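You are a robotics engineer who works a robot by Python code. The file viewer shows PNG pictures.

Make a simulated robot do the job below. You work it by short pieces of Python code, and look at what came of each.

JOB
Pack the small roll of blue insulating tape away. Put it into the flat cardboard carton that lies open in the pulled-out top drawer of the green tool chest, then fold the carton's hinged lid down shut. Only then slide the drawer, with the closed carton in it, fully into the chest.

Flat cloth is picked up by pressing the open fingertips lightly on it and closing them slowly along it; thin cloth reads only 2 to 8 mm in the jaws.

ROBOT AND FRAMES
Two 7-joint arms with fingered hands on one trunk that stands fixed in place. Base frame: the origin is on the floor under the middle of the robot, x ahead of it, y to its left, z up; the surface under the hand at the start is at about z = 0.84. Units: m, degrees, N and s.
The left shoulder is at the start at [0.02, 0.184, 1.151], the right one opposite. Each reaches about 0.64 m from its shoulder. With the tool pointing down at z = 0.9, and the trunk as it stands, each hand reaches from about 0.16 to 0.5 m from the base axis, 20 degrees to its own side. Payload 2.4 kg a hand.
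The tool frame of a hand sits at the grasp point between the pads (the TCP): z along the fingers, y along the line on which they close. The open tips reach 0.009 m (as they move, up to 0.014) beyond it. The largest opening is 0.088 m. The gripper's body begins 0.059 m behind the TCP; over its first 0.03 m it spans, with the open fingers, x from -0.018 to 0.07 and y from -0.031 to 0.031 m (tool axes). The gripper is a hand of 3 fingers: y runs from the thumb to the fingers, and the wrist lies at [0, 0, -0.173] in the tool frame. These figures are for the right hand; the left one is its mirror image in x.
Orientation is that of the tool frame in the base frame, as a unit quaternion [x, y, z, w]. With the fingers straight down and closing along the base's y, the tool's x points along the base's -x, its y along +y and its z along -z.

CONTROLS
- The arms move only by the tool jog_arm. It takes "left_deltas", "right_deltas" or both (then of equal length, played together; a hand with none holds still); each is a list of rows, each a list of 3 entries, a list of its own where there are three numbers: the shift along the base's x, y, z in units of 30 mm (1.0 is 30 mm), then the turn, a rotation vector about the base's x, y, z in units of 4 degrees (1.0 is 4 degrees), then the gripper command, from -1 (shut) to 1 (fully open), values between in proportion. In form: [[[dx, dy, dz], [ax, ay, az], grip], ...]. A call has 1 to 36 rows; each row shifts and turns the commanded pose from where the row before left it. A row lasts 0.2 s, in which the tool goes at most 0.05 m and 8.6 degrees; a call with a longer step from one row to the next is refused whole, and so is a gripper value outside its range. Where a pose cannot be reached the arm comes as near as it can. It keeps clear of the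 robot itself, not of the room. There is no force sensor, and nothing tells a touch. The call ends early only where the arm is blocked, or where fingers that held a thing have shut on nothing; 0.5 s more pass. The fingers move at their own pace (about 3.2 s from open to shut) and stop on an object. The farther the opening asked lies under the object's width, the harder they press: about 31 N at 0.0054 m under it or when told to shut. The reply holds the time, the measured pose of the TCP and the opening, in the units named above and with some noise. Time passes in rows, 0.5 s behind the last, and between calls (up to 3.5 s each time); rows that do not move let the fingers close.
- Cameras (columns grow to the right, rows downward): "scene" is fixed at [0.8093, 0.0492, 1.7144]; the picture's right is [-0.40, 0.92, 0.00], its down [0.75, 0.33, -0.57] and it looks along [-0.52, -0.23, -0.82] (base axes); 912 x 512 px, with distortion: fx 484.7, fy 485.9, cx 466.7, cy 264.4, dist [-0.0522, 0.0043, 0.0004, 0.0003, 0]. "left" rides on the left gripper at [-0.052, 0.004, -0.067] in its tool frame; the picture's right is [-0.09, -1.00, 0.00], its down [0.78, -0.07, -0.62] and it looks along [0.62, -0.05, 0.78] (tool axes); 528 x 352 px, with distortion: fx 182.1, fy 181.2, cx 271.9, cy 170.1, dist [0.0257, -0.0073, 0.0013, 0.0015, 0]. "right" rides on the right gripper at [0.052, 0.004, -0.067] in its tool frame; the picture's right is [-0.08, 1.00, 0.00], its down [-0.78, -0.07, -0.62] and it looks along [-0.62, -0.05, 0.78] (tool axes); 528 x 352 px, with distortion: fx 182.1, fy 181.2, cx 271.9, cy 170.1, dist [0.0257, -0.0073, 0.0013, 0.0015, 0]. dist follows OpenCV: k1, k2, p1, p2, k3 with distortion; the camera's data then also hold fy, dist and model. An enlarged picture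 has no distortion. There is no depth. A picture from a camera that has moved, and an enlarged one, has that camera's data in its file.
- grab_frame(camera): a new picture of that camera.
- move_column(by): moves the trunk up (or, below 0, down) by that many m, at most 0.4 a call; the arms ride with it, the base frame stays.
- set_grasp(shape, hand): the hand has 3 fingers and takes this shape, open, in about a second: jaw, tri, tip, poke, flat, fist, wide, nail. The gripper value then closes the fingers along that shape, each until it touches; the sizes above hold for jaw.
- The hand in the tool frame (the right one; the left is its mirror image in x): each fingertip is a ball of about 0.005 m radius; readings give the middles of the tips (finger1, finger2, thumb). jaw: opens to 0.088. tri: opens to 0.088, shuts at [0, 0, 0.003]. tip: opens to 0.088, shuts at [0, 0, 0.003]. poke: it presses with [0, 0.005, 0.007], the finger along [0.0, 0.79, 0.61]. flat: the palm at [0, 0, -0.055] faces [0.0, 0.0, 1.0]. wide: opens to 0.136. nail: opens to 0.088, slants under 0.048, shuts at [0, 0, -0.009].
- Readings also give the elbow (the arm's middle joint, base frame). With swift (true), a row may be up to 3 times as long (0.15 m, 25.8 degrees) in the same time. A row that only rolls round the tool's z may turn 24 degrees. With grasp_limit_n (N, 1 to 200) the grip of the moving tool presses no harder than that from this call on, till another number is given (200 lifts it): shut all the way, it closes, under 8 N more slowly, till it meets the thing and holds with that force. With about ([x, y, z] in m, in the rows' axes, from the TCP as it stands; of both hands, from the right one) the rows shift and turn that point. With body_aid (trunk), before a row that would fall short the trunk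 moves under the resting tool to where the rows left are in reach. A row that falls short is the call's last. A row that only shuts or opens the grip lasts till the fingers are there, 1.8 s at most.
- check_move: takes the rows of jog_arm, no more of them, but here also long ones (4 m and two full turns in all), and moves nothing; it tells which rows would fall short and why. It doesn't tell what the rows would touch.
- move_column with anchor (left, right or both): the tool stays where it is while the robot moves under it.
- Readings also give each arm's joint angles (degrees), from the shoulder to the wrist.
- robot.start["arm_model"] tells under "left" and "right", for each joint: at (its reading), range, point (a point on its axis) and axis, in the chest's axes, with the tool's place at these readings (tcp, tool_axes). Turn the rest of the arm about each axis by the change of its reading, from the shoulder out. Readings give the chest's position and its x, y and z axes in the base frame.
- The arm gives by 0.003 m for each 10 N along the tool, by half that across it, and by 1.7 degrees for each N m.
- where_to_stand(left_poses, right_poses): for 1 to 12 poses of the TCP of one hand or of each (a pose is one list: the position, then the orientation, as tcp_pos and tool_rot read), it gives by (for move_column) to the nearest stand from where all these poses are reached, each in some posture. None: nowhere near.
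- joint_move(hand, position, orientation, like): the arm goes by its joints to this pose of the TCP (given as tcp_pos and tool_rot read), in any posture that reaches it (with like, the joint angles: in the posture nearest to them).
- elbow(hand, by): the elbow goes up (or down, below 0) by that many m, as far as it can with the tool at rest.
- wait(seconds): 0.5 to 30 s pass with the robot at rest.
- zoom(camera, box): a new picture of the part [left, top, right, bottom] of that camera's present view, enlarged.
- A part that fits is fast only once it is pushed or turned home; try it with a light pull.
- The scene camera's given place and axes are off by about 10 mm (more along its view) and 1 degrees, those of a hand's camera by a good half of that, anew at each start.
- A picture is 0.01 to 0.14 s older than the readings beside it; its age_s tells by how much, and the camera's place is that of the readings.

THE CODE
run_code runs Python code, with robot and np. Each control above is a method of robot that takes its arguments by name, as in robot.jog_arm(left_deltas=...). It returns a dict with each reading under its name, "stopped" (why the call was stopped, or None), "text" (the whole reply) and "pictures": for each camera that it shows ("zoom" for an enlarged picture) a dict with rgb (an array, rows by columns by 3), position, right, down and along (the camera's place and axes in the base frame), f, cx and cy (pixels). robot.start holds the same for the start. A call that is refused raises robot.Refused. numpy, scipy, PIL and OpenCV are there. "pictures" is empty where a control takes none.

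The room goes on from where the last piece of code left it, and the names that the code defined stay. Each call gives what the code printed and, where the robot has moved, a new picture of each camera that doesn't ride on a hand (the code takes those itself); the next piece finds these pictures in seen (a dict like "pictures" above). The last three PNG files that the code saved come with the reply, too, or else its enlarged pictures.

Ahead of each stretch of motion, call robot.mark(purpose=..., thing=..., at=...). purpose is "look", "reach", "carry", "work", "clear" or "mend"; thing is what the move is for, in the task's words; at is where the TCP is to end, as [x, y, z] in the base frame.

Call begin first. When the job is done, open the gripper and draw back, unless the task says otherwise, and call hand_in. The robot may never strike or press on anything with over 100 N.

Request:
begin()

```text
The code runs in /workdir/runs/start0.
clock: 0.0
left_tcp_pos: [0.3237, 0.0407, 1.205]
left_tool_rot: [0.0, 1.0, -0.001, 0.0]
left_grip_width: 0.0878
left_shape: jaw
left_fingertips: [[-0.0084, 0.0489, 0.0027], [0.008, 0.0494, 0.0026], [-0.0004, -0.0506, 0.0035]]
left_joint angles: [134.7, 12.6, 76.6, 71.5, 132.1, 101.7, -31.8]
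left_elbow: [0.1957, 0.2122, 1.3136]
right_tcp_pos: [0.0967, -0.4542, 1.1725]
right_tool_rot: [0.0, 1.0, 0.0, 0.0]
right_grip_width: 0.0881
right_shape: jaw
right_fingertips: [[0.0081, 0.0493, 0.0038], [-0.0077, 0.0487, 0.0035], [-0.0001, -0.0504, 0.0026]]
right_joint angles: [137.6, 9.0, -107.6, 97.6, -137.3, 89.7, -24.2]
right_elbow: [0.1714, -0.2465, 1.3264]
trunk travel left (down, up): [-0.364, 0.466]
chest position: [0.0001, -0.0003, 1.1502]
chest axes: [[1.0, 0.0, -0.0002], [0.0, 1.0, 0.0001], [0.0002, -0.0001, 1.0]]
at 0 s; pictures: scene
```

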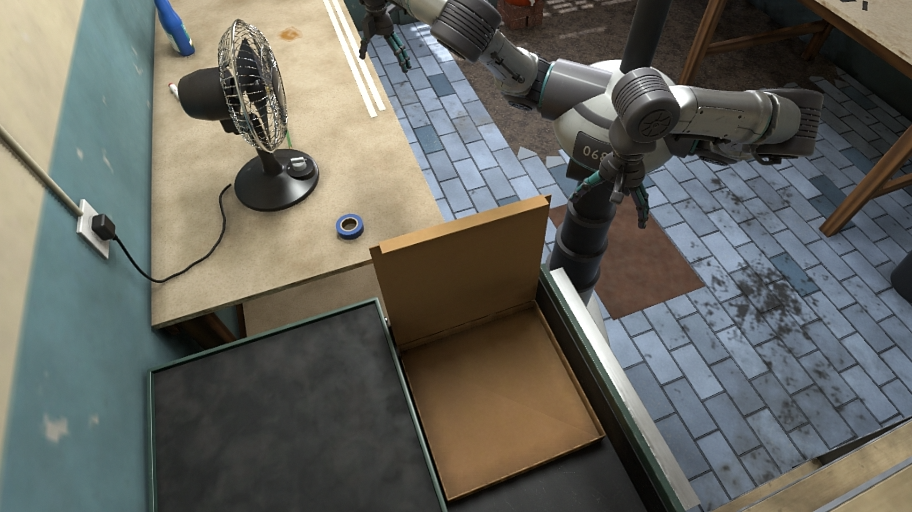

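```python
import numpy as np, cv2, json
from PIL import Image
print(robot.start.keys())
print(robot.start['text'])
print(json.dumps(robot.start['arm_model'],default=str))
p=robot.start['pictures']['scene']
print({k:v for k,v in p.items() if k!='rgb'})
Image.fromarray(p['rgb']).resize((1824,1024),Image.LANCZOS).save('scene0.png')
L0=robot.grab_frame(camera='left'); R0=robot.grab_frame(camera='right')
print(L0['text'])
for n,r in (('left',L0),('right',R0)):
    q=r['pictures'][n]
    print({k:v for k,v in q.items() if k!='rgb'})
    Image.fromarray(q['rgb']).resize((1584,1056),Image.LANCZOS).save(n+'0.png')
```

```text
dict_keys(['stopped', 'text', 'clock', 'left_tcp_pos', 'left_tool_rot', 'left_grip_width', 'left_shape', 'left_fingertips', 'left_joint angles', 'left_elbow', 'right_tcp_pos', 'right_tool_rot', 'right_grip_width', 'right_shape', 'right_fingertips', 'right_joint angles', 'right_elbow', 'trunk travel left (down, up)', 'chest position', 'chest axes', 'pictures', 'arm_model'])
clock: 0.0
left_tcp_pos: [0.3237, 0.0407, 1.205]
left_tool_rot: [0.0, 1.0, -0.001, 0.0]
left_grip_width: 0.0878
left_shape: jaw
left_fingertips: [[-0.0084, 0.0489, 0.0027], [0.008, 0.0494, 0.0026], [-0.0004, -0.0506, 0.0035]]
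left_joint angles: [134.7, 12.6, 76.6, 71.5, 132.1, 101.7, -31.8]
left_elbow: [0.1957, 0.2122, 1.3136]
right_tcp_pos: [0.0967, -0.4542, 1.1725]
right_tool_rot: [0.0, 1.0, 0.0, 0.0]
right_grip_width: 0.0881
right_shape: jaw
right_fingertips: [[0.0081, 0.0493, 0.0038], [-0.0077, 0.0487, 0.0035], [-0.0001, -0.0504, 0.0026]]
right_joint angles: [137.6, 9.0, -107.6, 97.6, -137.3, 89.7, -24.2]
right_elbow: [0.1714, -0.2465, 1.3264]
trunk travel left (down, up): [-0.364, 0.466]
chest position: [0.0001, -0.0003, 1.1502]
chest axes: [[1.0, 0.0, -0.0002], [0.0, 1.0, 0.0001], [0.0002, -0.0001, 1.0]]
{"left": {"at": [134.71, 12.59, 76.65, 71.53, 132.06, 101.66, -31.83], "range": [[-66.0, 170.0], [-23.0, 147.0], [-147.0, 147.0], [2.0, 144.0], [-164.0, 164.0], [-115.0, 115.0], [-172.0, 172.0]], "point": [[0.0197, 0.1233, 0.0002], [0.0197, 0.1844, 0.0002], [0.0695, 0.2001, 0.0495], [0.1938, 0.2117, 0.1641], [0.245, 0.1662, 0.1957], [0.3226, 0.0414, 0.2262], [0.3226, 0.0413, 0.1712]], "axis": [[0.0, -1.0, 0.0001], [-0.7037, 0.0001, 0.7105], [-0.6935, -0.2181, -0.6867], [0.6489, 0.2253, -0.7268], [-0.5168, 0.8315, -0.2036], [0.8493, 0.5279, 0.0002], [-0.001, 0.0012, 1.0]], "slides": [false, false, false, false, false, false, false], "tcp": [0.3227, 0.0412, 0.0532], "tool_axes": [[-1.0, -0.0005, -0.001], [-0.0005, 1.0, -0.0012], [0.001, -0.0012, -1.0]]}, "right": {"at": [137.55, 9.03, -107.58, 97.61, -137.27, 89.75, -24.18], "range": [[-66.0, 170.0], [-23.0, 147.0], [-147.0, 147.0], [2.0, 144.0], [-164.0, 164.0], [-115.0, 115.0], [-172.0, 172.0]], "point": [[0.0197, -0.1231, 0.0002], [0.0197, -0.1842, 0.0003], [0.0676, -0.1955, 0.0526], [0.1707, -0.2464, 0.1771], [0.1579, -0.3182, 0.196], [0.0965, -0.4552, 0.1954], [0.0965, -0.4552, 0.1404]], "axis": [[0.0, -1.0, 0.0001], [0.738, -0.0001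, -0.6747], [0.6664, -0.1569, 0.7289], [0.6716, -0.2983, -0.6782], [-0.4093, -0.9124, -0.004], [0.9124, -0.4093, 0.0004], [0.0002, -0.0006, -1.0]], "slides": [false, false, false, false, false, false, false], "tcp": [0.0965, -0.4553, 0.0223], "tool_axes": [[-1.0, -0.0003, -0.0002], [-0.0003, 1.0, -0.0006], [0.0002, -0.0006, -1.0]]}}
{'position': array([0.8093, 0.0492, 1.7144]), 'right': array([-0.4034,  0.915 ,  0.    ]), 'down': array([ 0.7497,  0.3305, -0.5733]), 'along': array([-0.5246, -0.2313, -0.8193]), 'f': 484.7, 'cx': 466.7, 'cy': 264.4, 'fy': 485.9, 'dist': array([-0.0522,  0.0043,  0.0004,  0.0003,  0.    ]), 'model': 'radial', 'age_s': 0.024}
taken
{'position': array([0.3759, 0.0449, 1.2698]), 'right': array([ 8.440e-02, -9.965e-01,  3.000e-04]), 'down': array([-0.781 , -0.0659,  0.6211]), 'along': array([-0.6188, -0.0527, -0.7838]), 'f': 182.1, 'cx': 271.9, 'cy': 170.1, 'fy': 181.2, 'dist': array([ 0.0257, -0.0073,  0.0013,  0.0015,  0.    ]), 'model': 'radial', 'age_s': 0.045}
{'position': array([ 0.0441, -0.4503,  1.2398]), 'right': array([ 8.490e-02,  9.964e-01, -4.000e-04]), 'down': array([ 0.7813, -0.0663,  0.6207]), 'along': array([ 0.6184, -0.0531, -0.784 ]), 'f': 182.1, 'cx': 271.9, 'cy': 170.1, 'fy': 181.2, 'dist': array([ 0.0257, -0.0073,  0.0013,  0.0015,  0.    ]), 'model': 'radial', 'age_s': 0.028}
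at 0 s; pictures: scene0.png, left0.png, right0.png
```

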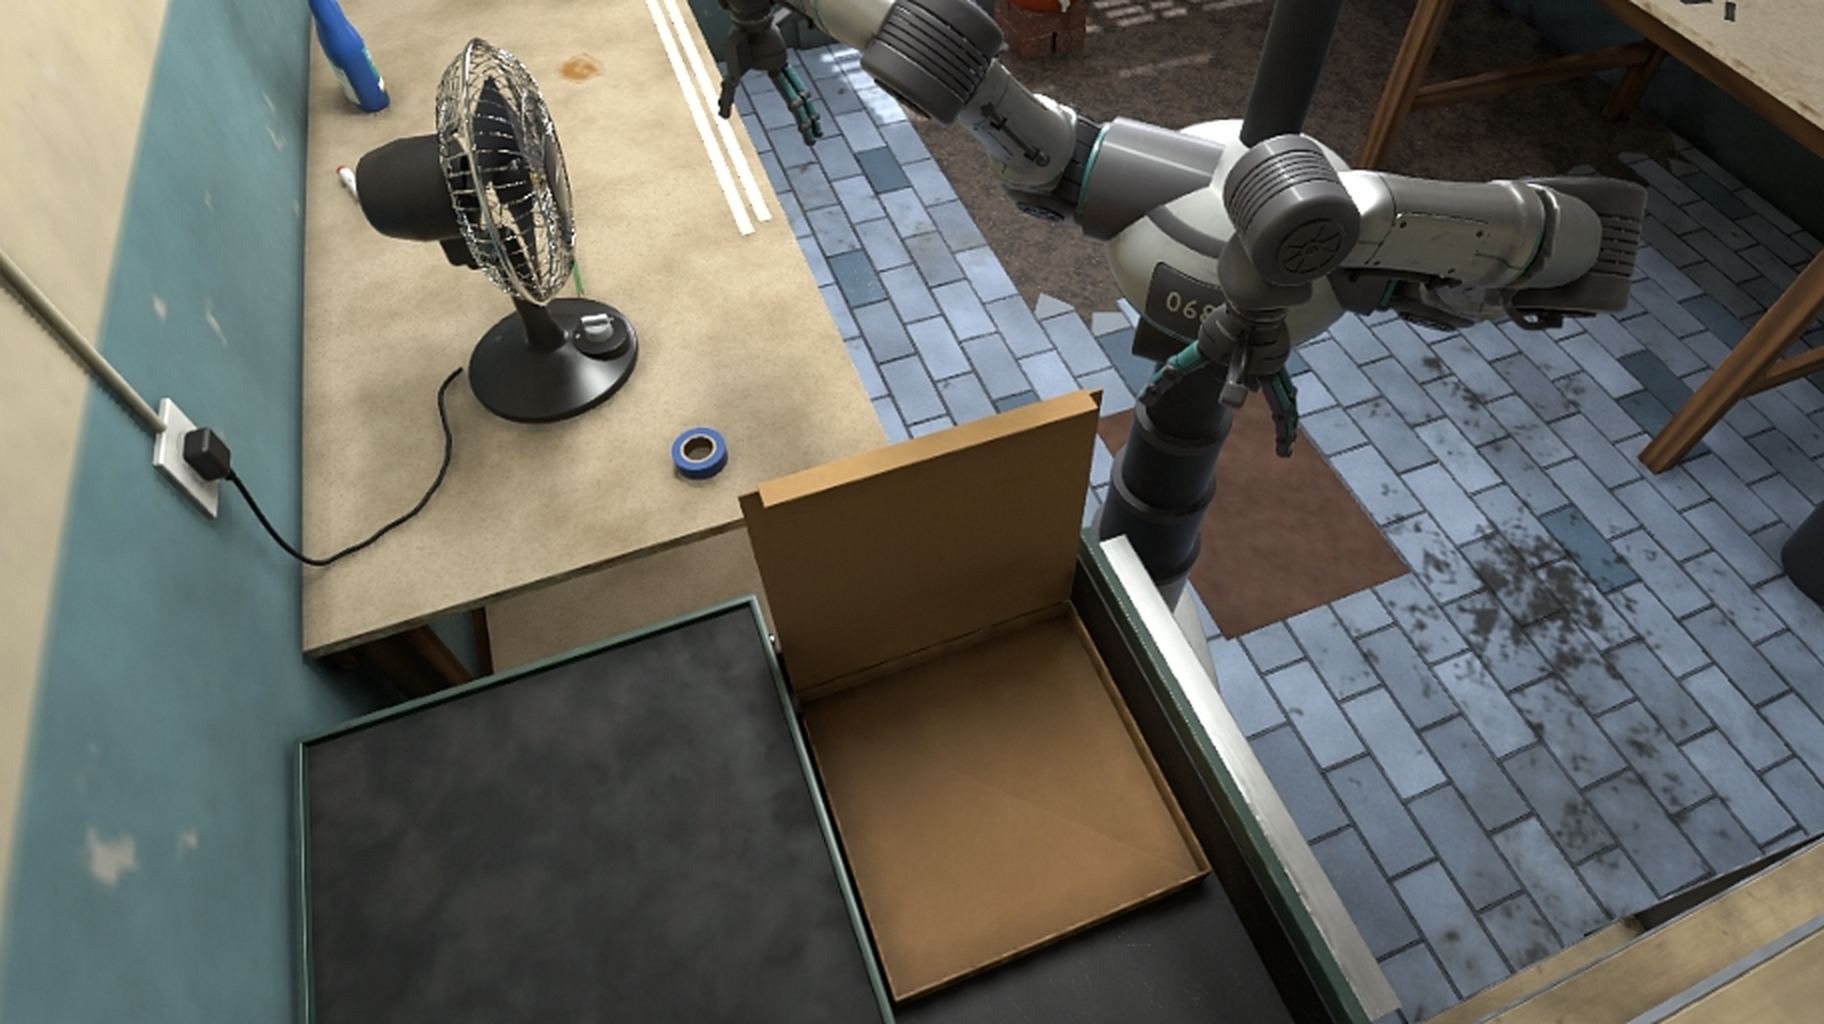

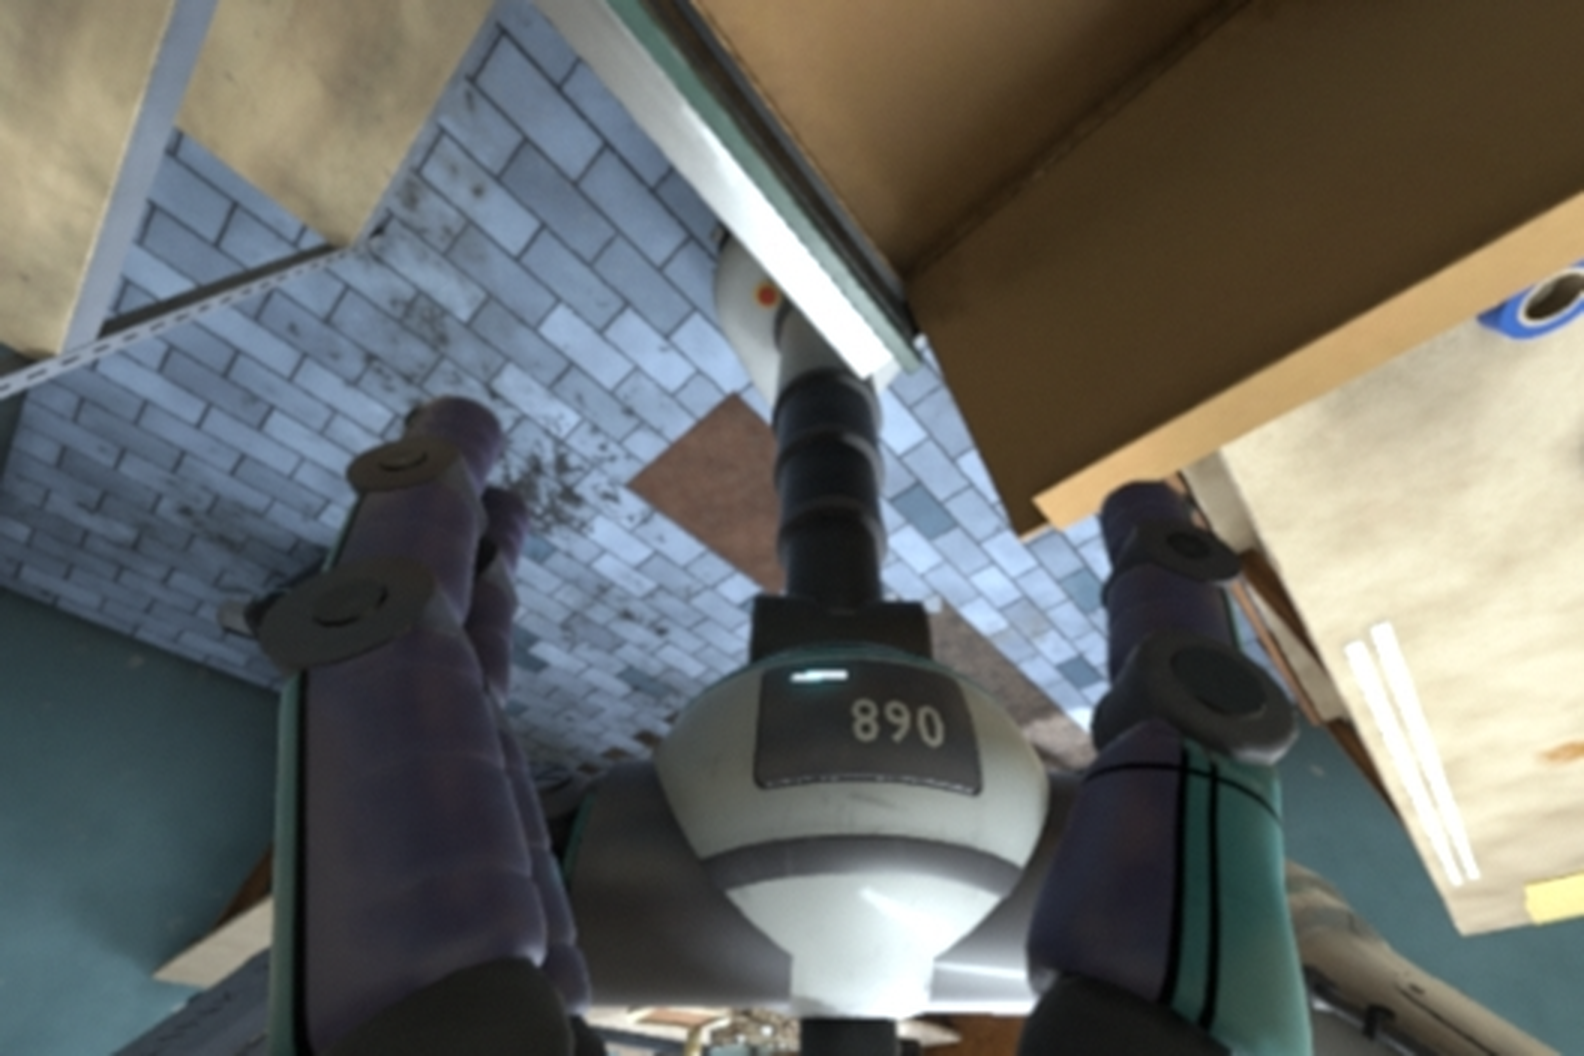

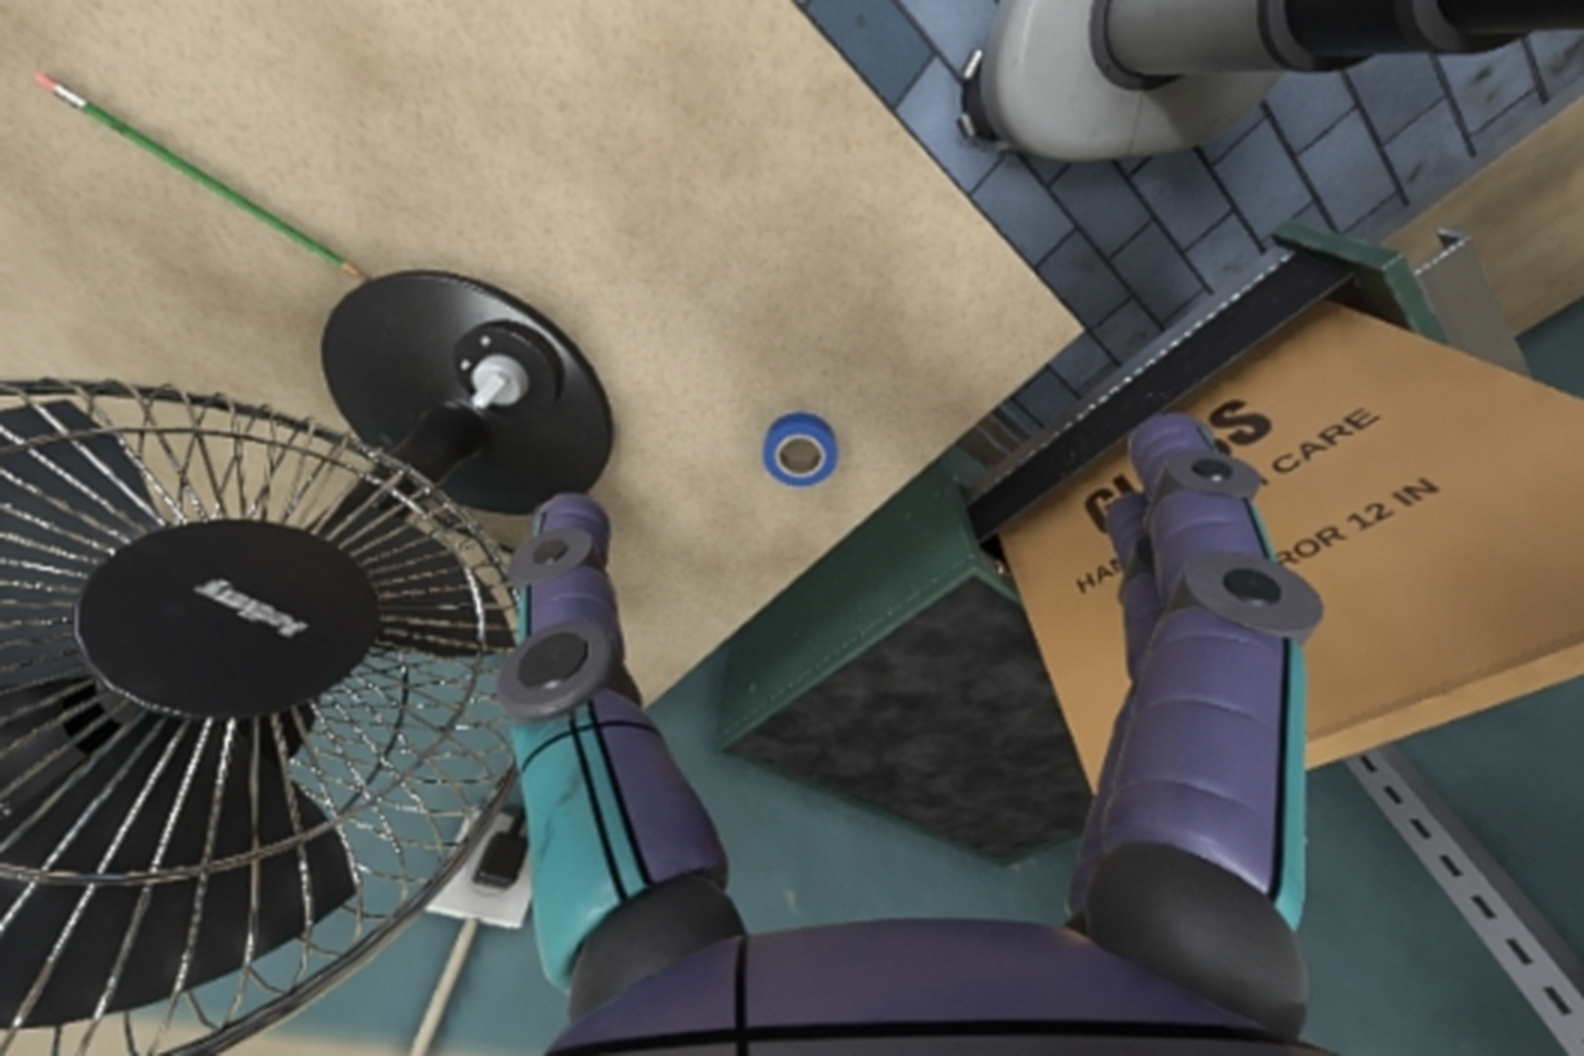

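```python
S0=robot.start['pictures']['scene']; LP0=L0['pictures']['left']; RP0=R0['pictures']['right']
def K(p): return np.array([[p['f'],0,p['cx']],[0,p.get('fy',p['f']),p['cy']],[0,0,1.]])
def D(p): return np.array(p['dist'],float) if p.get('dist') is not None else np.zeros(5)
def Rm(p): return np.array([p['right'],p['down'],p['along']],float)
def ray(p,u,v):
    x=cv2.undistortPoints(np.array([[[u,v]]],float),K(p),D(p))[0,0]
    d=Rm(p).T@np.array([x[0],x[1],1.]); return np.array(p['position'],float),d/np.linalg.norm(d)
def onz(p,u,v,z):
    o,d=ray(p,u,v); return o+d*(z-o[2])/d[2]
def proj(p,X):
    X=np.atleast_2d(np.array(X,float)); c=(X-p['position'])@Rm(p).T
    return cv2.projectPoints(c,np.zeros(3),np.zeros(3),K(p),D(p))[0].reshape(-1,2)
def tri(*obs):
    A=np.zeros((3,3));b=np.zeros(3);rs=[]
    for p,u,v in obs:
        o,d=ray(p,u,v);M=np.eye(3)-np.outer(d,d);A+=M;b+=M@o;rs.append((o,M))
    X=np.linalg.solve(A,b); return X,[round(float(np.linalg.norm(M@(X-o))),4) for o,M in rs]
np.set_printoptions(precision=4,suppress=True)
def zm(cam,box,name):
    r=robot.zoom(camera=cam,box=box); q=r['pictures']['zoom']
    Image.fromarray(q['rgb']).save(name); print(name,q['rgb'].shape,{k:v for k,v in q.items() if k!='rgb'}); return q
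Z1=zm('scene',[320,180,600,380],'z1.png')
Z2=zm('scene',[380,280,720,512],'z2.png')
Z3=zm('scene',[490,180,630,330],'z3.png')
```

```text
z1.png (514, 912, 3) {'position': array([0.8093, 0.0492, 1.7144]), 'right': array([-0.4034,  0.915 ,  0.    ]), 'down': array([ 0.7497,  0.3305, -0.5733]), 'along': array([-0.5246, -0.2313, -0.8193]), 'f': 1238.9, 'cx': 473.5, 'cy': 216.7, 'age_s': 0.024}
z2.png (514, 912, 3) {'position': array([0.8093, 0.0492, 1.7144]), 'right': array([-0.4034,  0.915 ,  0.    ]), 'down': array([ 0.7497,  0.3305, -0.5733]), 'along': array([-0.5246, -0.2313, -0.8193]), 'f': 1045.3, 'cx': 270.0, 'cy': -33.7, 'age_s': 0.024}
z3.png (514, 912, 3) {'position': array([0.8093, 0.0492, 1.7144]), 'right': array([-0.4034,  0.915 ,  0.    ]), 'down': array([ 0.7497,  0.3305, -0.5733]), 'along': array([-0.5246, -0.2313, -0.8193]), 'f': 1653.1, 'cx': 135.7, 'cy': 289.2, 'age_s': 0.024}
at 0 s; pictures: z1.png, z2.png, z3.png
```

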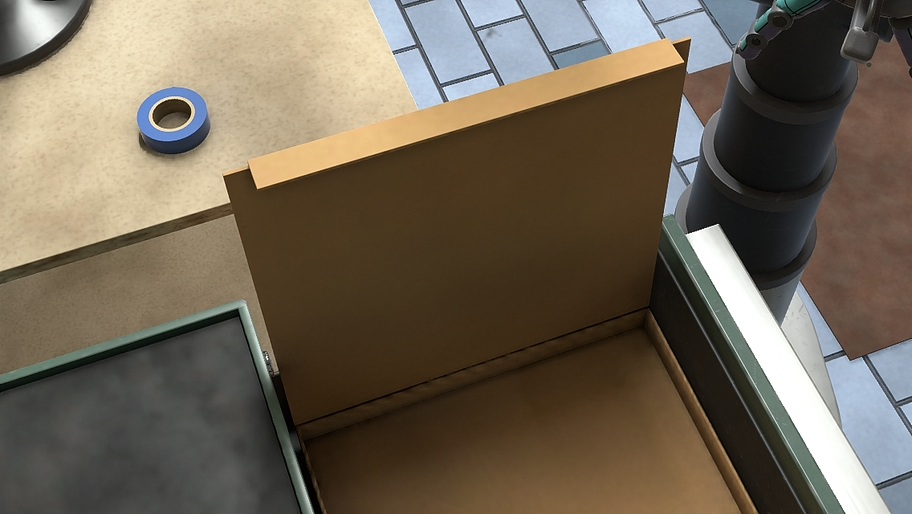

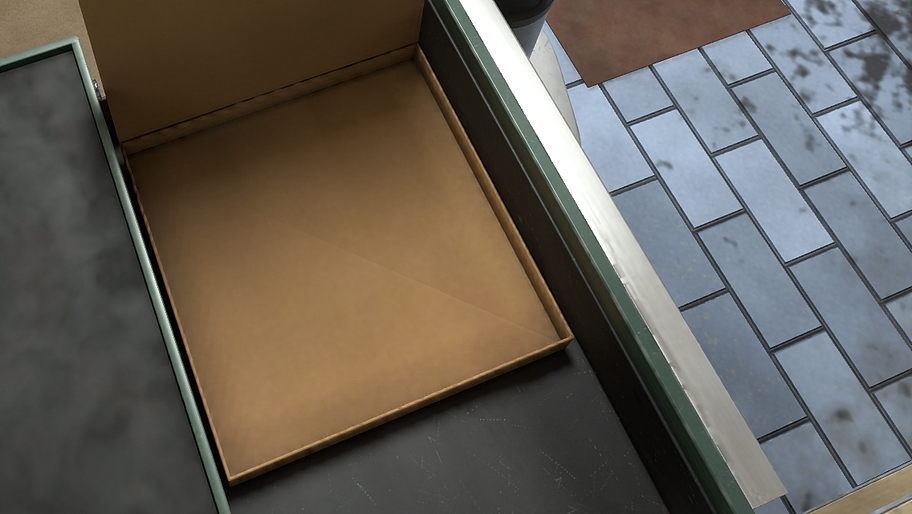

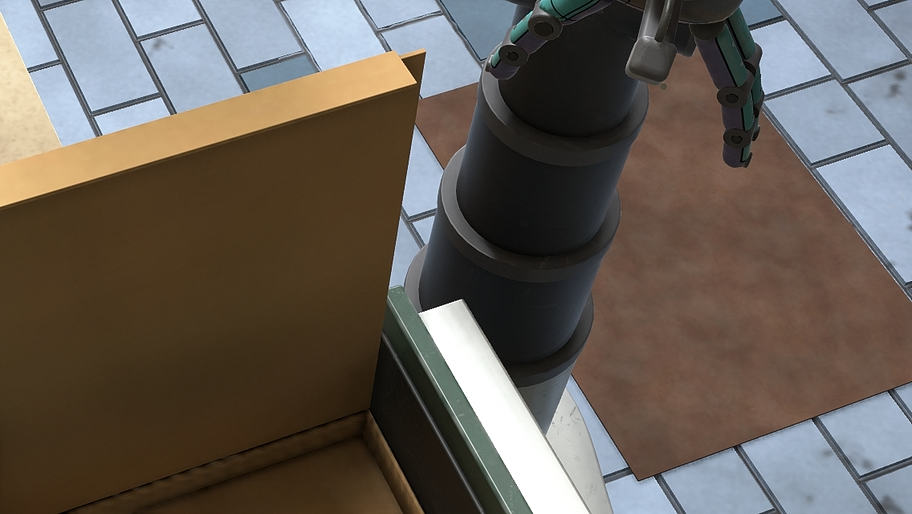

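```python
ZR1=zm('right',[300,50,528,202],'z1.png')
ZL1=zm('left',[230,60,440,200],'z2.png')
ZR2=zm('right',[210,110,390,300],'z3.png')
```

```text
z1.png (354, 528, 3) {'position': array([ 0.0441, -0.4503,  1.2398]), 'right': array([ 0.0849,  0.9964, -0.0004]), 'down': array([ 0.7813, -0.0663,  0.6207]), 'along': array([ 0.6184, -0.0531, -0.784 ]), 'f': 425.1, 'cx': -60.0, 'cy': 279.4, 'age_s': 0.028}
z2.png (354, 528, 3) {'position': array([0.3759, 0.0449, 1.2698]), 'right': array([ 0.0844, -0.9965,  0.0003]), 'down': array([-0.781 , -0.0659,  0.6211]), 'along': array([-0.6188, -0.0527, -0.7838]), 'f': 460.6, 'cx': 108.5, 'cy': 278.1, 'age_s': 0.045}
z3.png (354, 528, 3) {'position': array([ 0.0441, -0.4503,  1.2398]), 'right': array([ 0.0849,  0.9964, -0.0004]), 'down': array([ 0.7813, -0.0663,  0.6207]), 'along': array([ 0.6184, -0.0531, -0.784 ]), 'f': 341.3, 'cx': 212.5, 'cy': 112.8, 'age_s': 0.028}
at 0 s; pictures: z1.png, z2.png, z3.png
```

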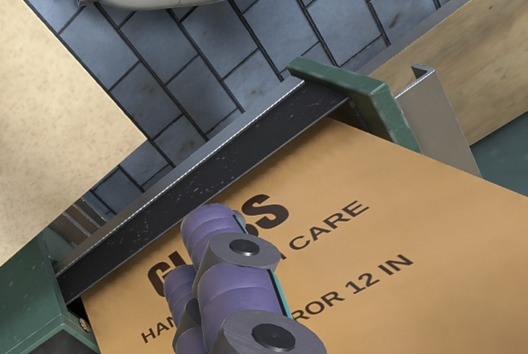

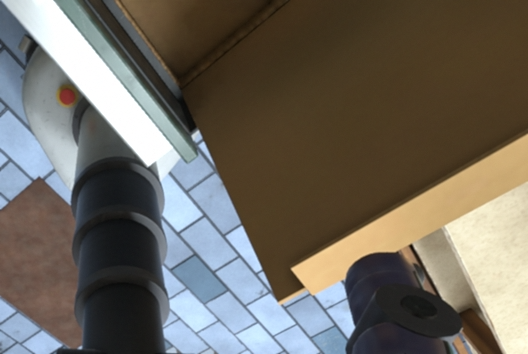

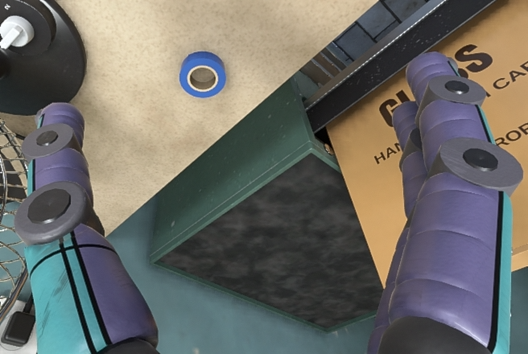

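```python
print('tape',tri((Z1,172.5,112.5),(ZR2,202.5,78)), tri((Z1,172.5,112.5),(ZR2,202.5,78),(LP0,1555/3,298/3)))
print('lid corner',tri((Z3,425,51),(ZL1,280,304)))
print('flap free',tri((Z3,417,84),(ZL1,291,267)))
print('flap root',tri((Z3,396,50),(ZL1,313,294)))
print('hinge',tri((Z3,368,411),(ZL1,181,88)))
print('dr outer',tri((Z3,402,286),(ZL1,188,163),(ZR1,387,85)))
print('dr inner',tri((Z3,388,290),(ZL1,197,155),(ZR1,368,98)))
print('handle',tri((Z3,462,299),(ZL1,147,167),(ZR1,436,69)))
print('chest',tri((Z1,245,301),(ZR2,313,147)))
print('chest back',tri((S0,148.5,370.5),(ZR2,152,262)))
for u,v in ((304,655),(738,521),(888,442),(750,140)):
    print(onz(S0,u/2,v/2,0.84))
print(onz(ZR1,148,141,.84))
```

```text
tape (array([ 0.275 , -0.4801,  0.8721]), [0.0032, 0.0032]) (array([ 0.2827, -0.4805,  0.8695]), [0.0095, 0.0046, 0.0114])
lid corner (array([ 0.2389, -0.0469,  1.1123]), [0.0032, 0.0032])
flap free (array([ 0.2638, -0.0429,  1.116 ]), [0.0027, 0.0027])
flap root (array([ 0.2464, -0.0596,  1.1138]), [0.004, 0.004])
hinge (array([ 0.2473, -0.0363,  0.7952]), [0.002, 0.002])
dr outer (array([ 0.1783, -0.0493,  0.8281]), [0.0105, 0.0062, 0.0047])
dr inner (array([ 0.1874, -0.0576,  0.828 ]), [0.0127, 0.0059, 0.0073])
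handle (array([ 0.169 , -0.0095,  0.8239]), [0.0095, 0.0054, 0.0044])
chest (array([ 0.4159, -0.3269,  0.866 ]), [0.003, 0.003])
chest back (array([ 0.7332, -0.6403,  0.8672]), [0.0018, 0.0018])
[ 0.6562 -0.728   0.84  ]
[ 0.3272 -0.4003  0.84  ]
[ 0.1573 -0.2966  0.84  ]
[-0.3082 -0.7547  0.84  ]
[ 0.2085 -0.2654  0.84  ]
at 0 s; pictures: none, as the robot has not moved
```

```python
from scipy.spatial.transform import Rotation as Rot
from PIL import ImageDraw
def tips(r,h):
    R=Rot.from_quat(r[h+'_tool_rot']); return np.array(r[h+'_tcp_pos'])+R.apply(np.array(r[h+'_fingertips']))
def over(q,pts,name,sc=1,lines=()):
    im=Image.fromarray(q['rgb']); im=im.resize((im.width*sc,im.height*sc),Image.LANCZOS); d=ImageDraw.Draw(im)
    if len(pts):
        for u,v in (proj(q,pts)+.5)*sc-.5: d.line([u-5,v,u+5,v],fill='red'); d.line([u,v-5,u,v+5],fill='red')
    for l in lines:
        l=np.array(l); P=np.vstack([np.linspace(a,b,12) for a,b in zip(l[:-1],l[1:])])
        ok=((P-q['position'])@q['along'])>0.02
        P=P[ok]
        if len(P)>1: d.line([tuple(x) for x in (proj(q,P)+.5)*sc-.5],fill='lime')
    im.save(name)
Z4=zm('scene',[545,160,697,245],'z1.png'); over(Z4,tips(robot.start,'left'),'z1.png')
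Z5=zm('scene',[310,0,462,85],'z2.png'); over(Z5,tips(robot.start,'right'),'z2.png')
Z6=zm('scene',[300,195,452,280],'z3.png')
print(proj(Z4,tips(robot.start,'left')),proj(Z5,tips(robot.start,'right')))
```

```text
z1.png (514, 912, 3) {'position': array([0.8093, 0.0492, 1.7144]), 'right': array([-0.4034,  0.915 ,  0.    ]), 'down': array([ 0.7497,  0.3305, -0.5733]), 'along': array([-0.5246, -0.2313, -0.8193]), 'f': 2848.6, 'cx': -461.1, 'cy': 624.3, 'age_s': 0.024}
z2.png (514, 912, 3) {'position': array([0.8093, 0.0492, 1.7144]), 'right': array([-0.4034,  0.915 ,  0.    ]), 'down': array([ 0.7497,  0.3305, -0.5733]), 'along': array([-0.5246, -0.2313, -0.8193]), 'f': 2787.0, 'cx': 930.4, 'cy': 1550.5, 'age_s': 0.024}
z3.png (514, 912, 3) {'position': array([0.8093, 0.0492, 1.7144]), 'right': array([-0.4034,  0.915 ,  0.    ]), 'down': array([ 0.7497,  0.3305, -0.5733]), 'along': array([-0.5246, -0.2313, -0.8193]), 'f': 2884.9, 'cx': 999.6, 'cy': 418.1, 'age_s': 0.024}
[[528.3194 405.4139]
 [546.0039 356.2777]
 [125.0831 254.739 ]] [[556.5714 419.3496]
 [532.2364 443.7407]
 [285.6591 359.7374]]
at 0 s; pictures: z1.png, z2.png, z3.png
```

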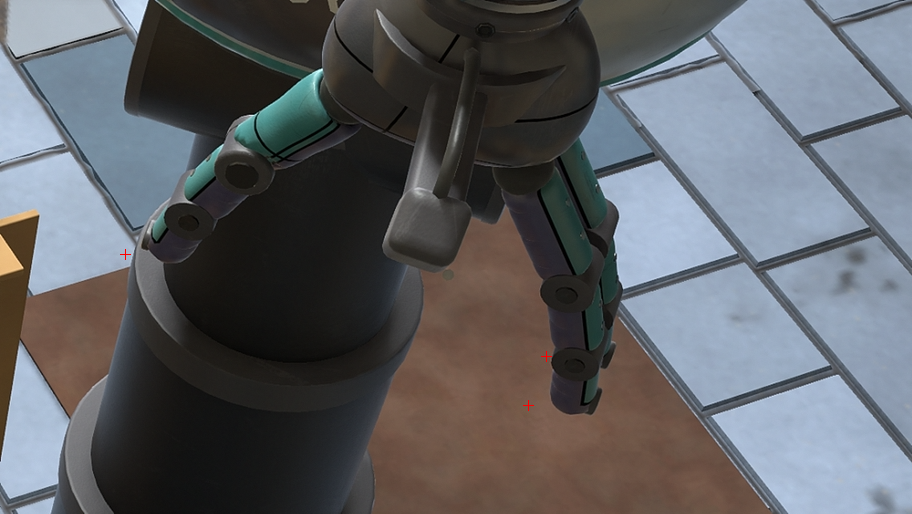

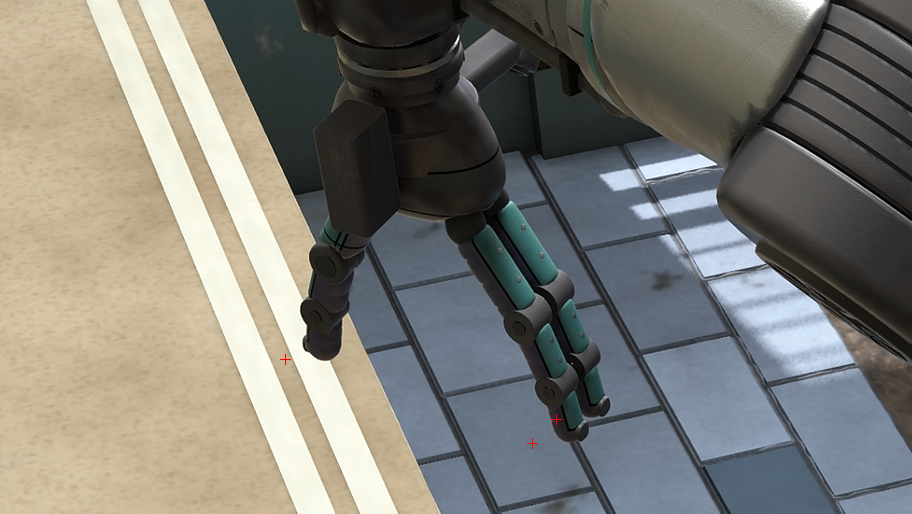

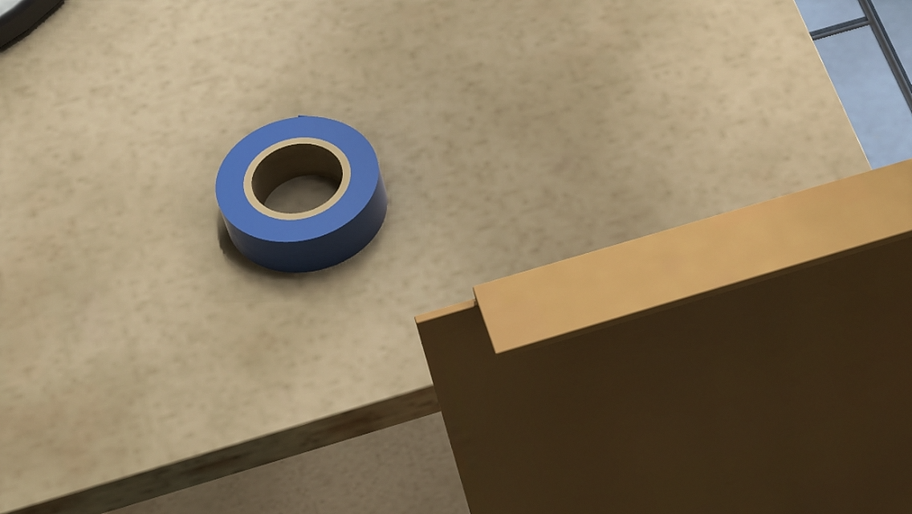

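```python
ZR3=zm('right',[165,100,420,270],'z1.png'); over(ZR3,tips(robot.start,'right'),'z1.png',3)
ZL3=zm('left',[130,100,420,270],'z2.png'); over(ZL3,tips(robot.start,'left'),'z2.png',3)
print(proj(ZR3,tips(robot.start,'right'))*3+1,proj(ZL3,tips(robot.start,'left'))*3+1)
ZL4=zm('left',[440,60,528,120],'z3.png')
```

```text
z1.png (354, 528, 3) {'position': array([ 0.0441, -0.4503,  1.2398]), 'right': array([ 0.0849,  0.9964, -0.0004]), 'down': array([ 0.7813, -0.0663,  0.6207]), 'along': array([ 0.6184, -0.0531, -0.784 ]), 'f': 379.9, 'cx': 223.0, 'cy': 146.6, 'age_s': 0.028}
z2.png (354, 528, 3) {'position': array([0.3759, 0.0449, 1.2698]), 'right': array([ 0.0844, -0.9965,  0.0003]), 'down': array([-0.781 , -0.0659,  0.6211]), 'along': array([-0.6188, -0.0527, -0.7838]), 'f': 336.0, 'cx': 259.3, 'cy': 150.1, 'age_s': 0.045}
[[1361.3302  266.3721]
 [1297.5497  443.278 ]
 [  43.7799  458.3191]] [[ 153.1395  312.2524]
 [ 203.1275  475.5811]
 [1351.5985  470.7915]]
z3.png (354, 528, 3) {'position': array([0.3759, 0.0449, 1.2698]), 'right': array([ 0.0844, -0.9965,  0.0003]), 'down': array([-0.781 , -0.0659,  0.6211]), 'along': array([-0.6188, -0.0527, -0.7838]), 'f': 1091.7, 'cx': -977.1, 'cy': 650.9, 'age_s': 0.045}
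at 0 s; pictures: z1.png, z2.png, z3.png
```

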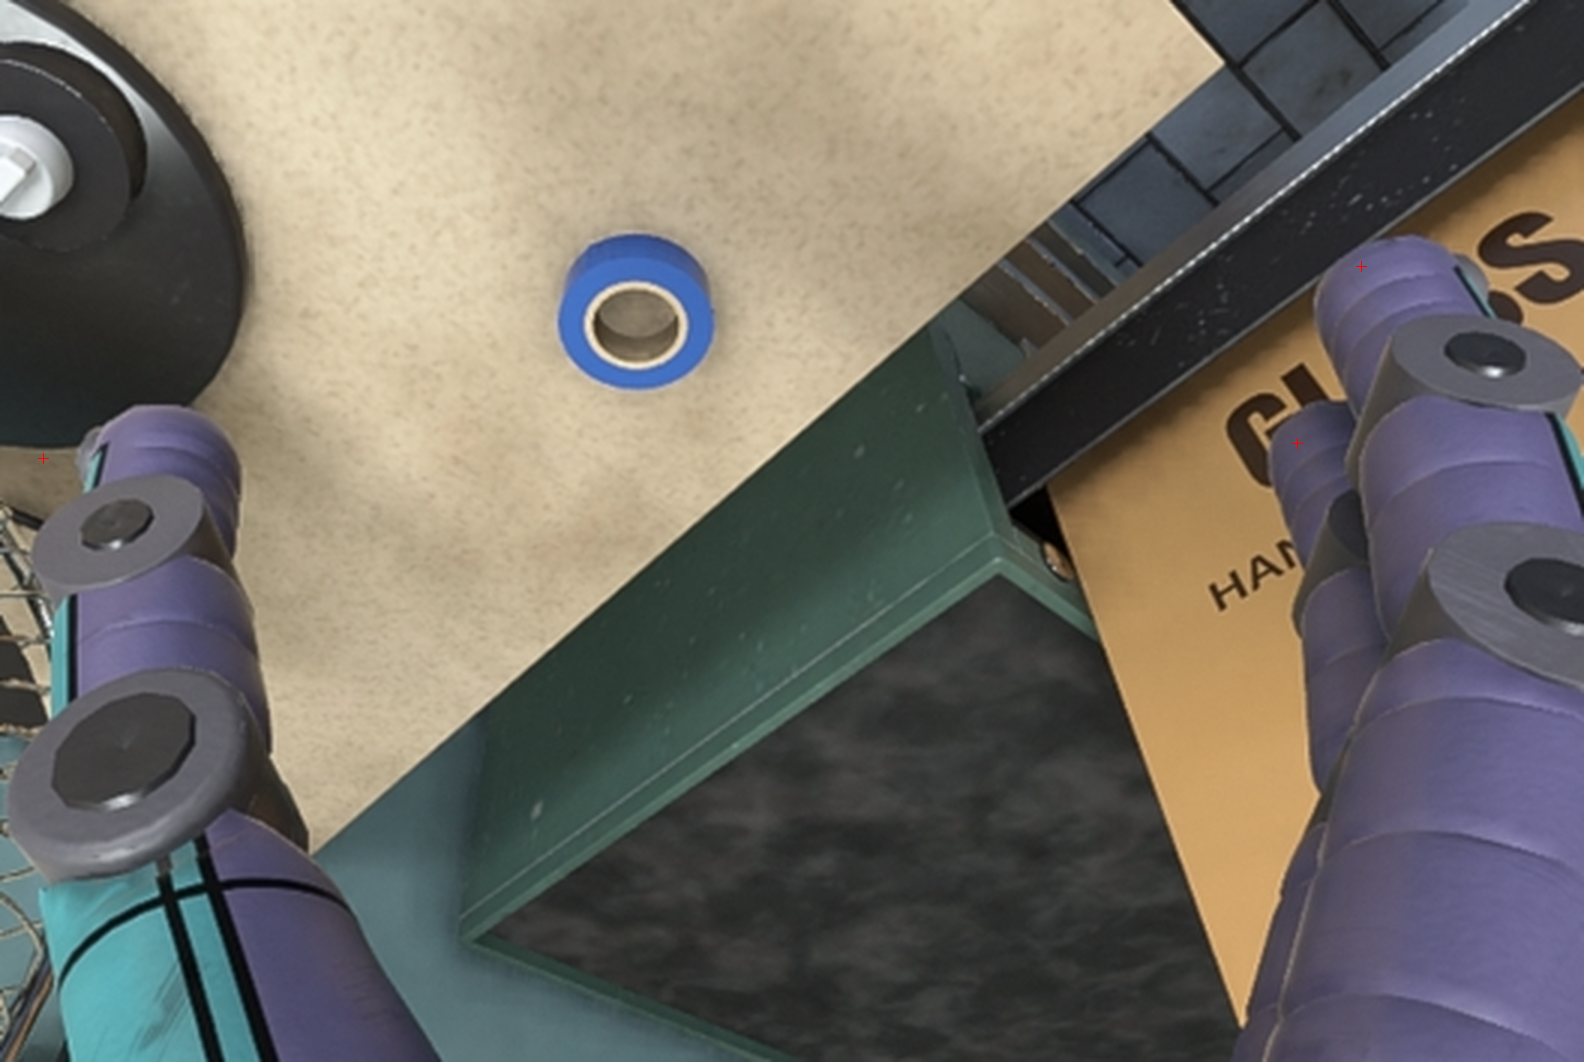

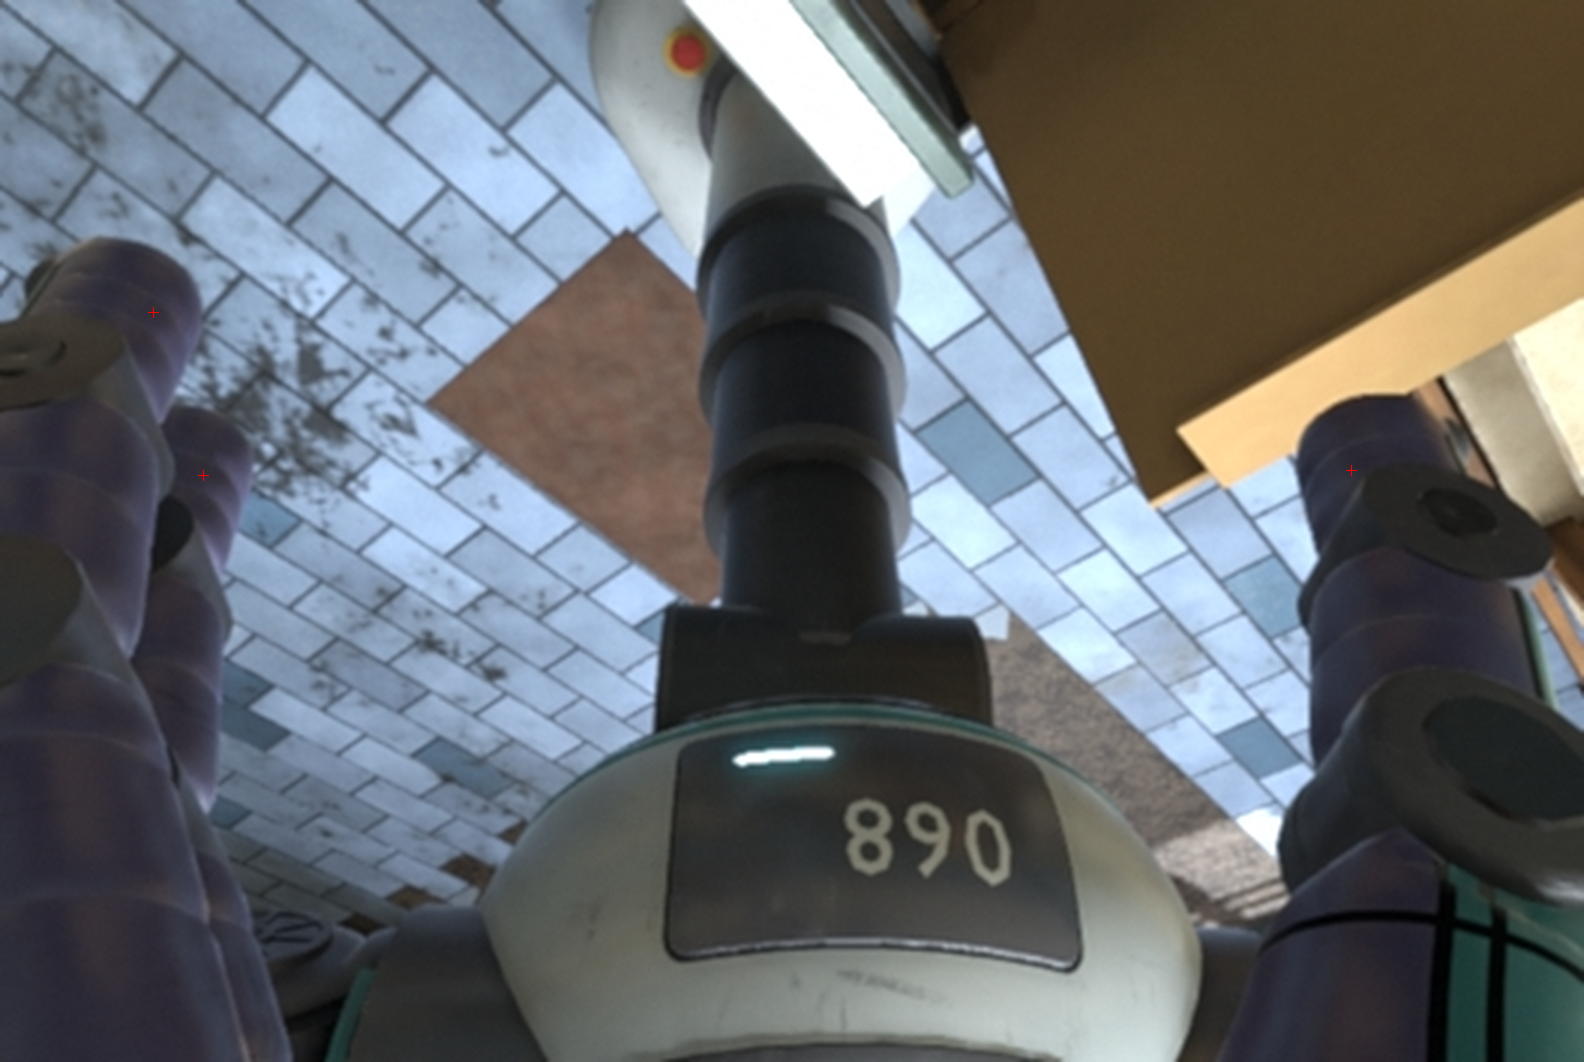

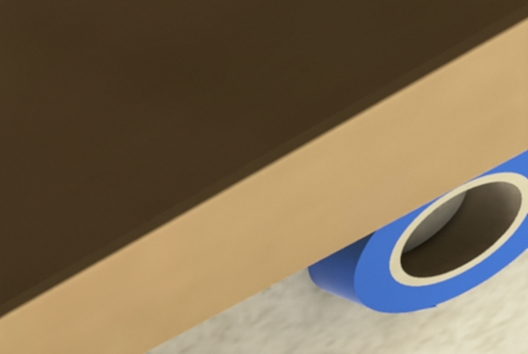

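```python
Z7=zm('scene',[330,285,482,370],'z1.png')
Z8=zm('scene',[400,427,552,512],'z2.png')
Z9=zm('scene',[560,420,724,512],'z3.png')
```

```text
z1.png (514, 912, 3) {'position': array([0.8093, 0.0492, 1.7144]), 'right': array([-0.4034,  0.915 ,  0.    ]), 'down': array([ 0.7497,  0.3305, -0.5733]), 'along': array([-0.5246, -0.2313, -0.8193]), 'f': 2888.3, 'cx': 820.3, 'cy': -120.4, 'age_s': 0.024}
z2.png (514, 912, 3) {'position': array([0.8093, 0.0492, 1.7144]), 'right': array([-0.4034,  0.915 ,  0.    ]), 'down': array([ 0.7497,  0.3305, -0.5733]), 'along': array([-0.5246, -0.2313, -0.8193]), 'f': 2843.5, 'cx': 400.7, 'cy': -956.8, 'age_s': 0.024}
z3.png (514, 912, 3) {'position': array([0.8093, 0.0492, 1.7144]), 'right': array([-0.4034,  0.915 ,  0.    ]), 'down': array([ 0.7497,  0.3305, -0.5733]), 'along': array([-0.5246, -0.2313, -0.8193]), 'f': 2548.8, 'cx': -486.7, 'cy': -821.7, 'age_s': 0.024}
at 0 s; pictures: z1.png, z2.png, z3.png
```

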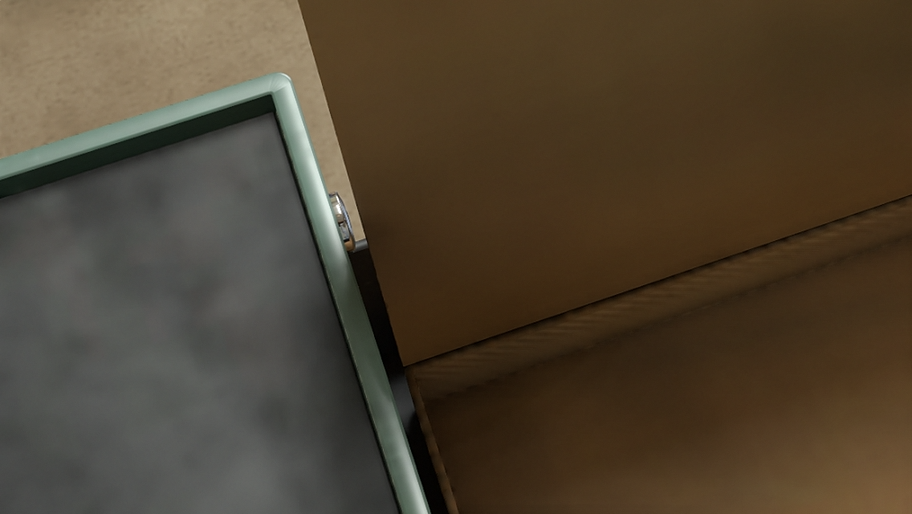

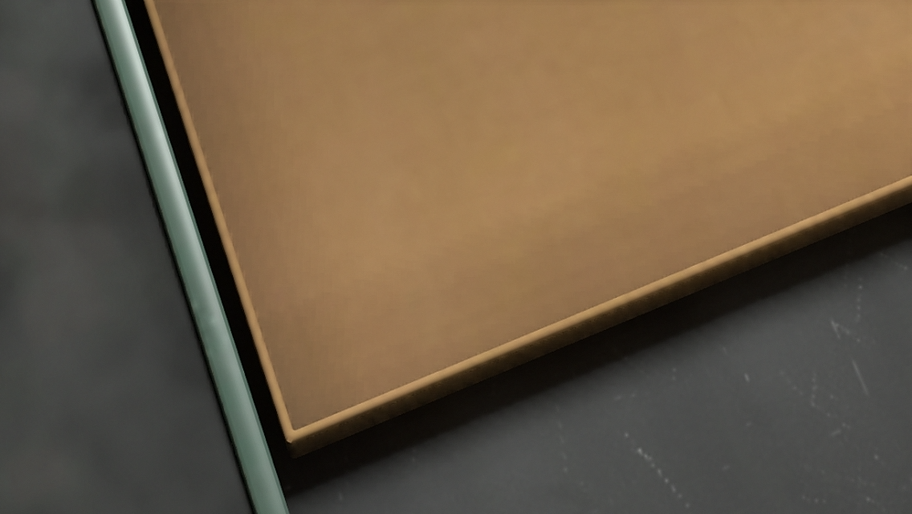

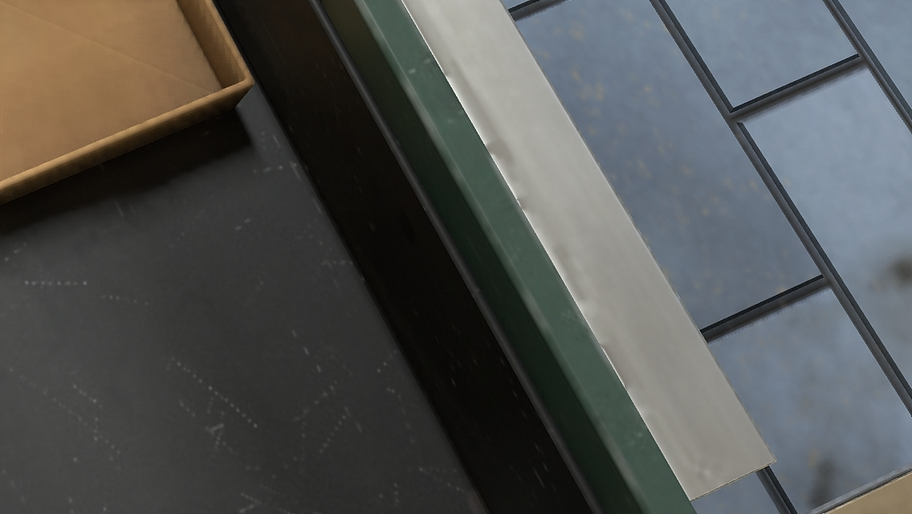

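```python
Z10=zm('scene',[110,305,262,390],'z1.png')
Z11=zm('scene',[140,10,420,220],'z2.png')
ZR4=zm('right',[410,60,510,127],'z3.png'); over(ZR4,[],'z3.png',2)
```

```text
z1.png (514, 912, 3) {'position': array([0.8093, 0.0492, 1.7144]), 'right': array([-0.4034,  0.915 ,  0.    ]), 'down': array([ 0.7497,  0.3305, -0.5733]), 'along': array([-0.5246, -0.2313, -0.8193]), 'f': 2729.8, 'cx': 2076.5, 'cy': -222.5, 'age_s': 0.024}
z2.png (514, 912, 3) {'position': array([0.8093, 0.0492, 1.7144]), 'right': array([-0.4034,  0.915 ,  0.    ]), 'down': array([ 0.7497,  0.3305, -0.5733]), 'along': array([-0.5246, -0.2313, -0.8193]), 'f': 1131.9, 'cx': 907.6, 'cy': 617.2, 'age_s': 0.024}
z3.png (354, 528, 3) {'position': array([ 0.0441, -0.4503,  1.2398]), 'right': array([ 0.0849,  0.9964, -0.0004]), 'down': array([ 0.7813, -0.0663,  0.6207]), 'along': array([ 0.6184, -0.0531, -0.784 ]), 'f': 972.7, 'cx': -717.1, 'cy': 581.7, 'age_s': 0.028}
at 0 s; pictures: z1.png, z2.png, z3.png
```

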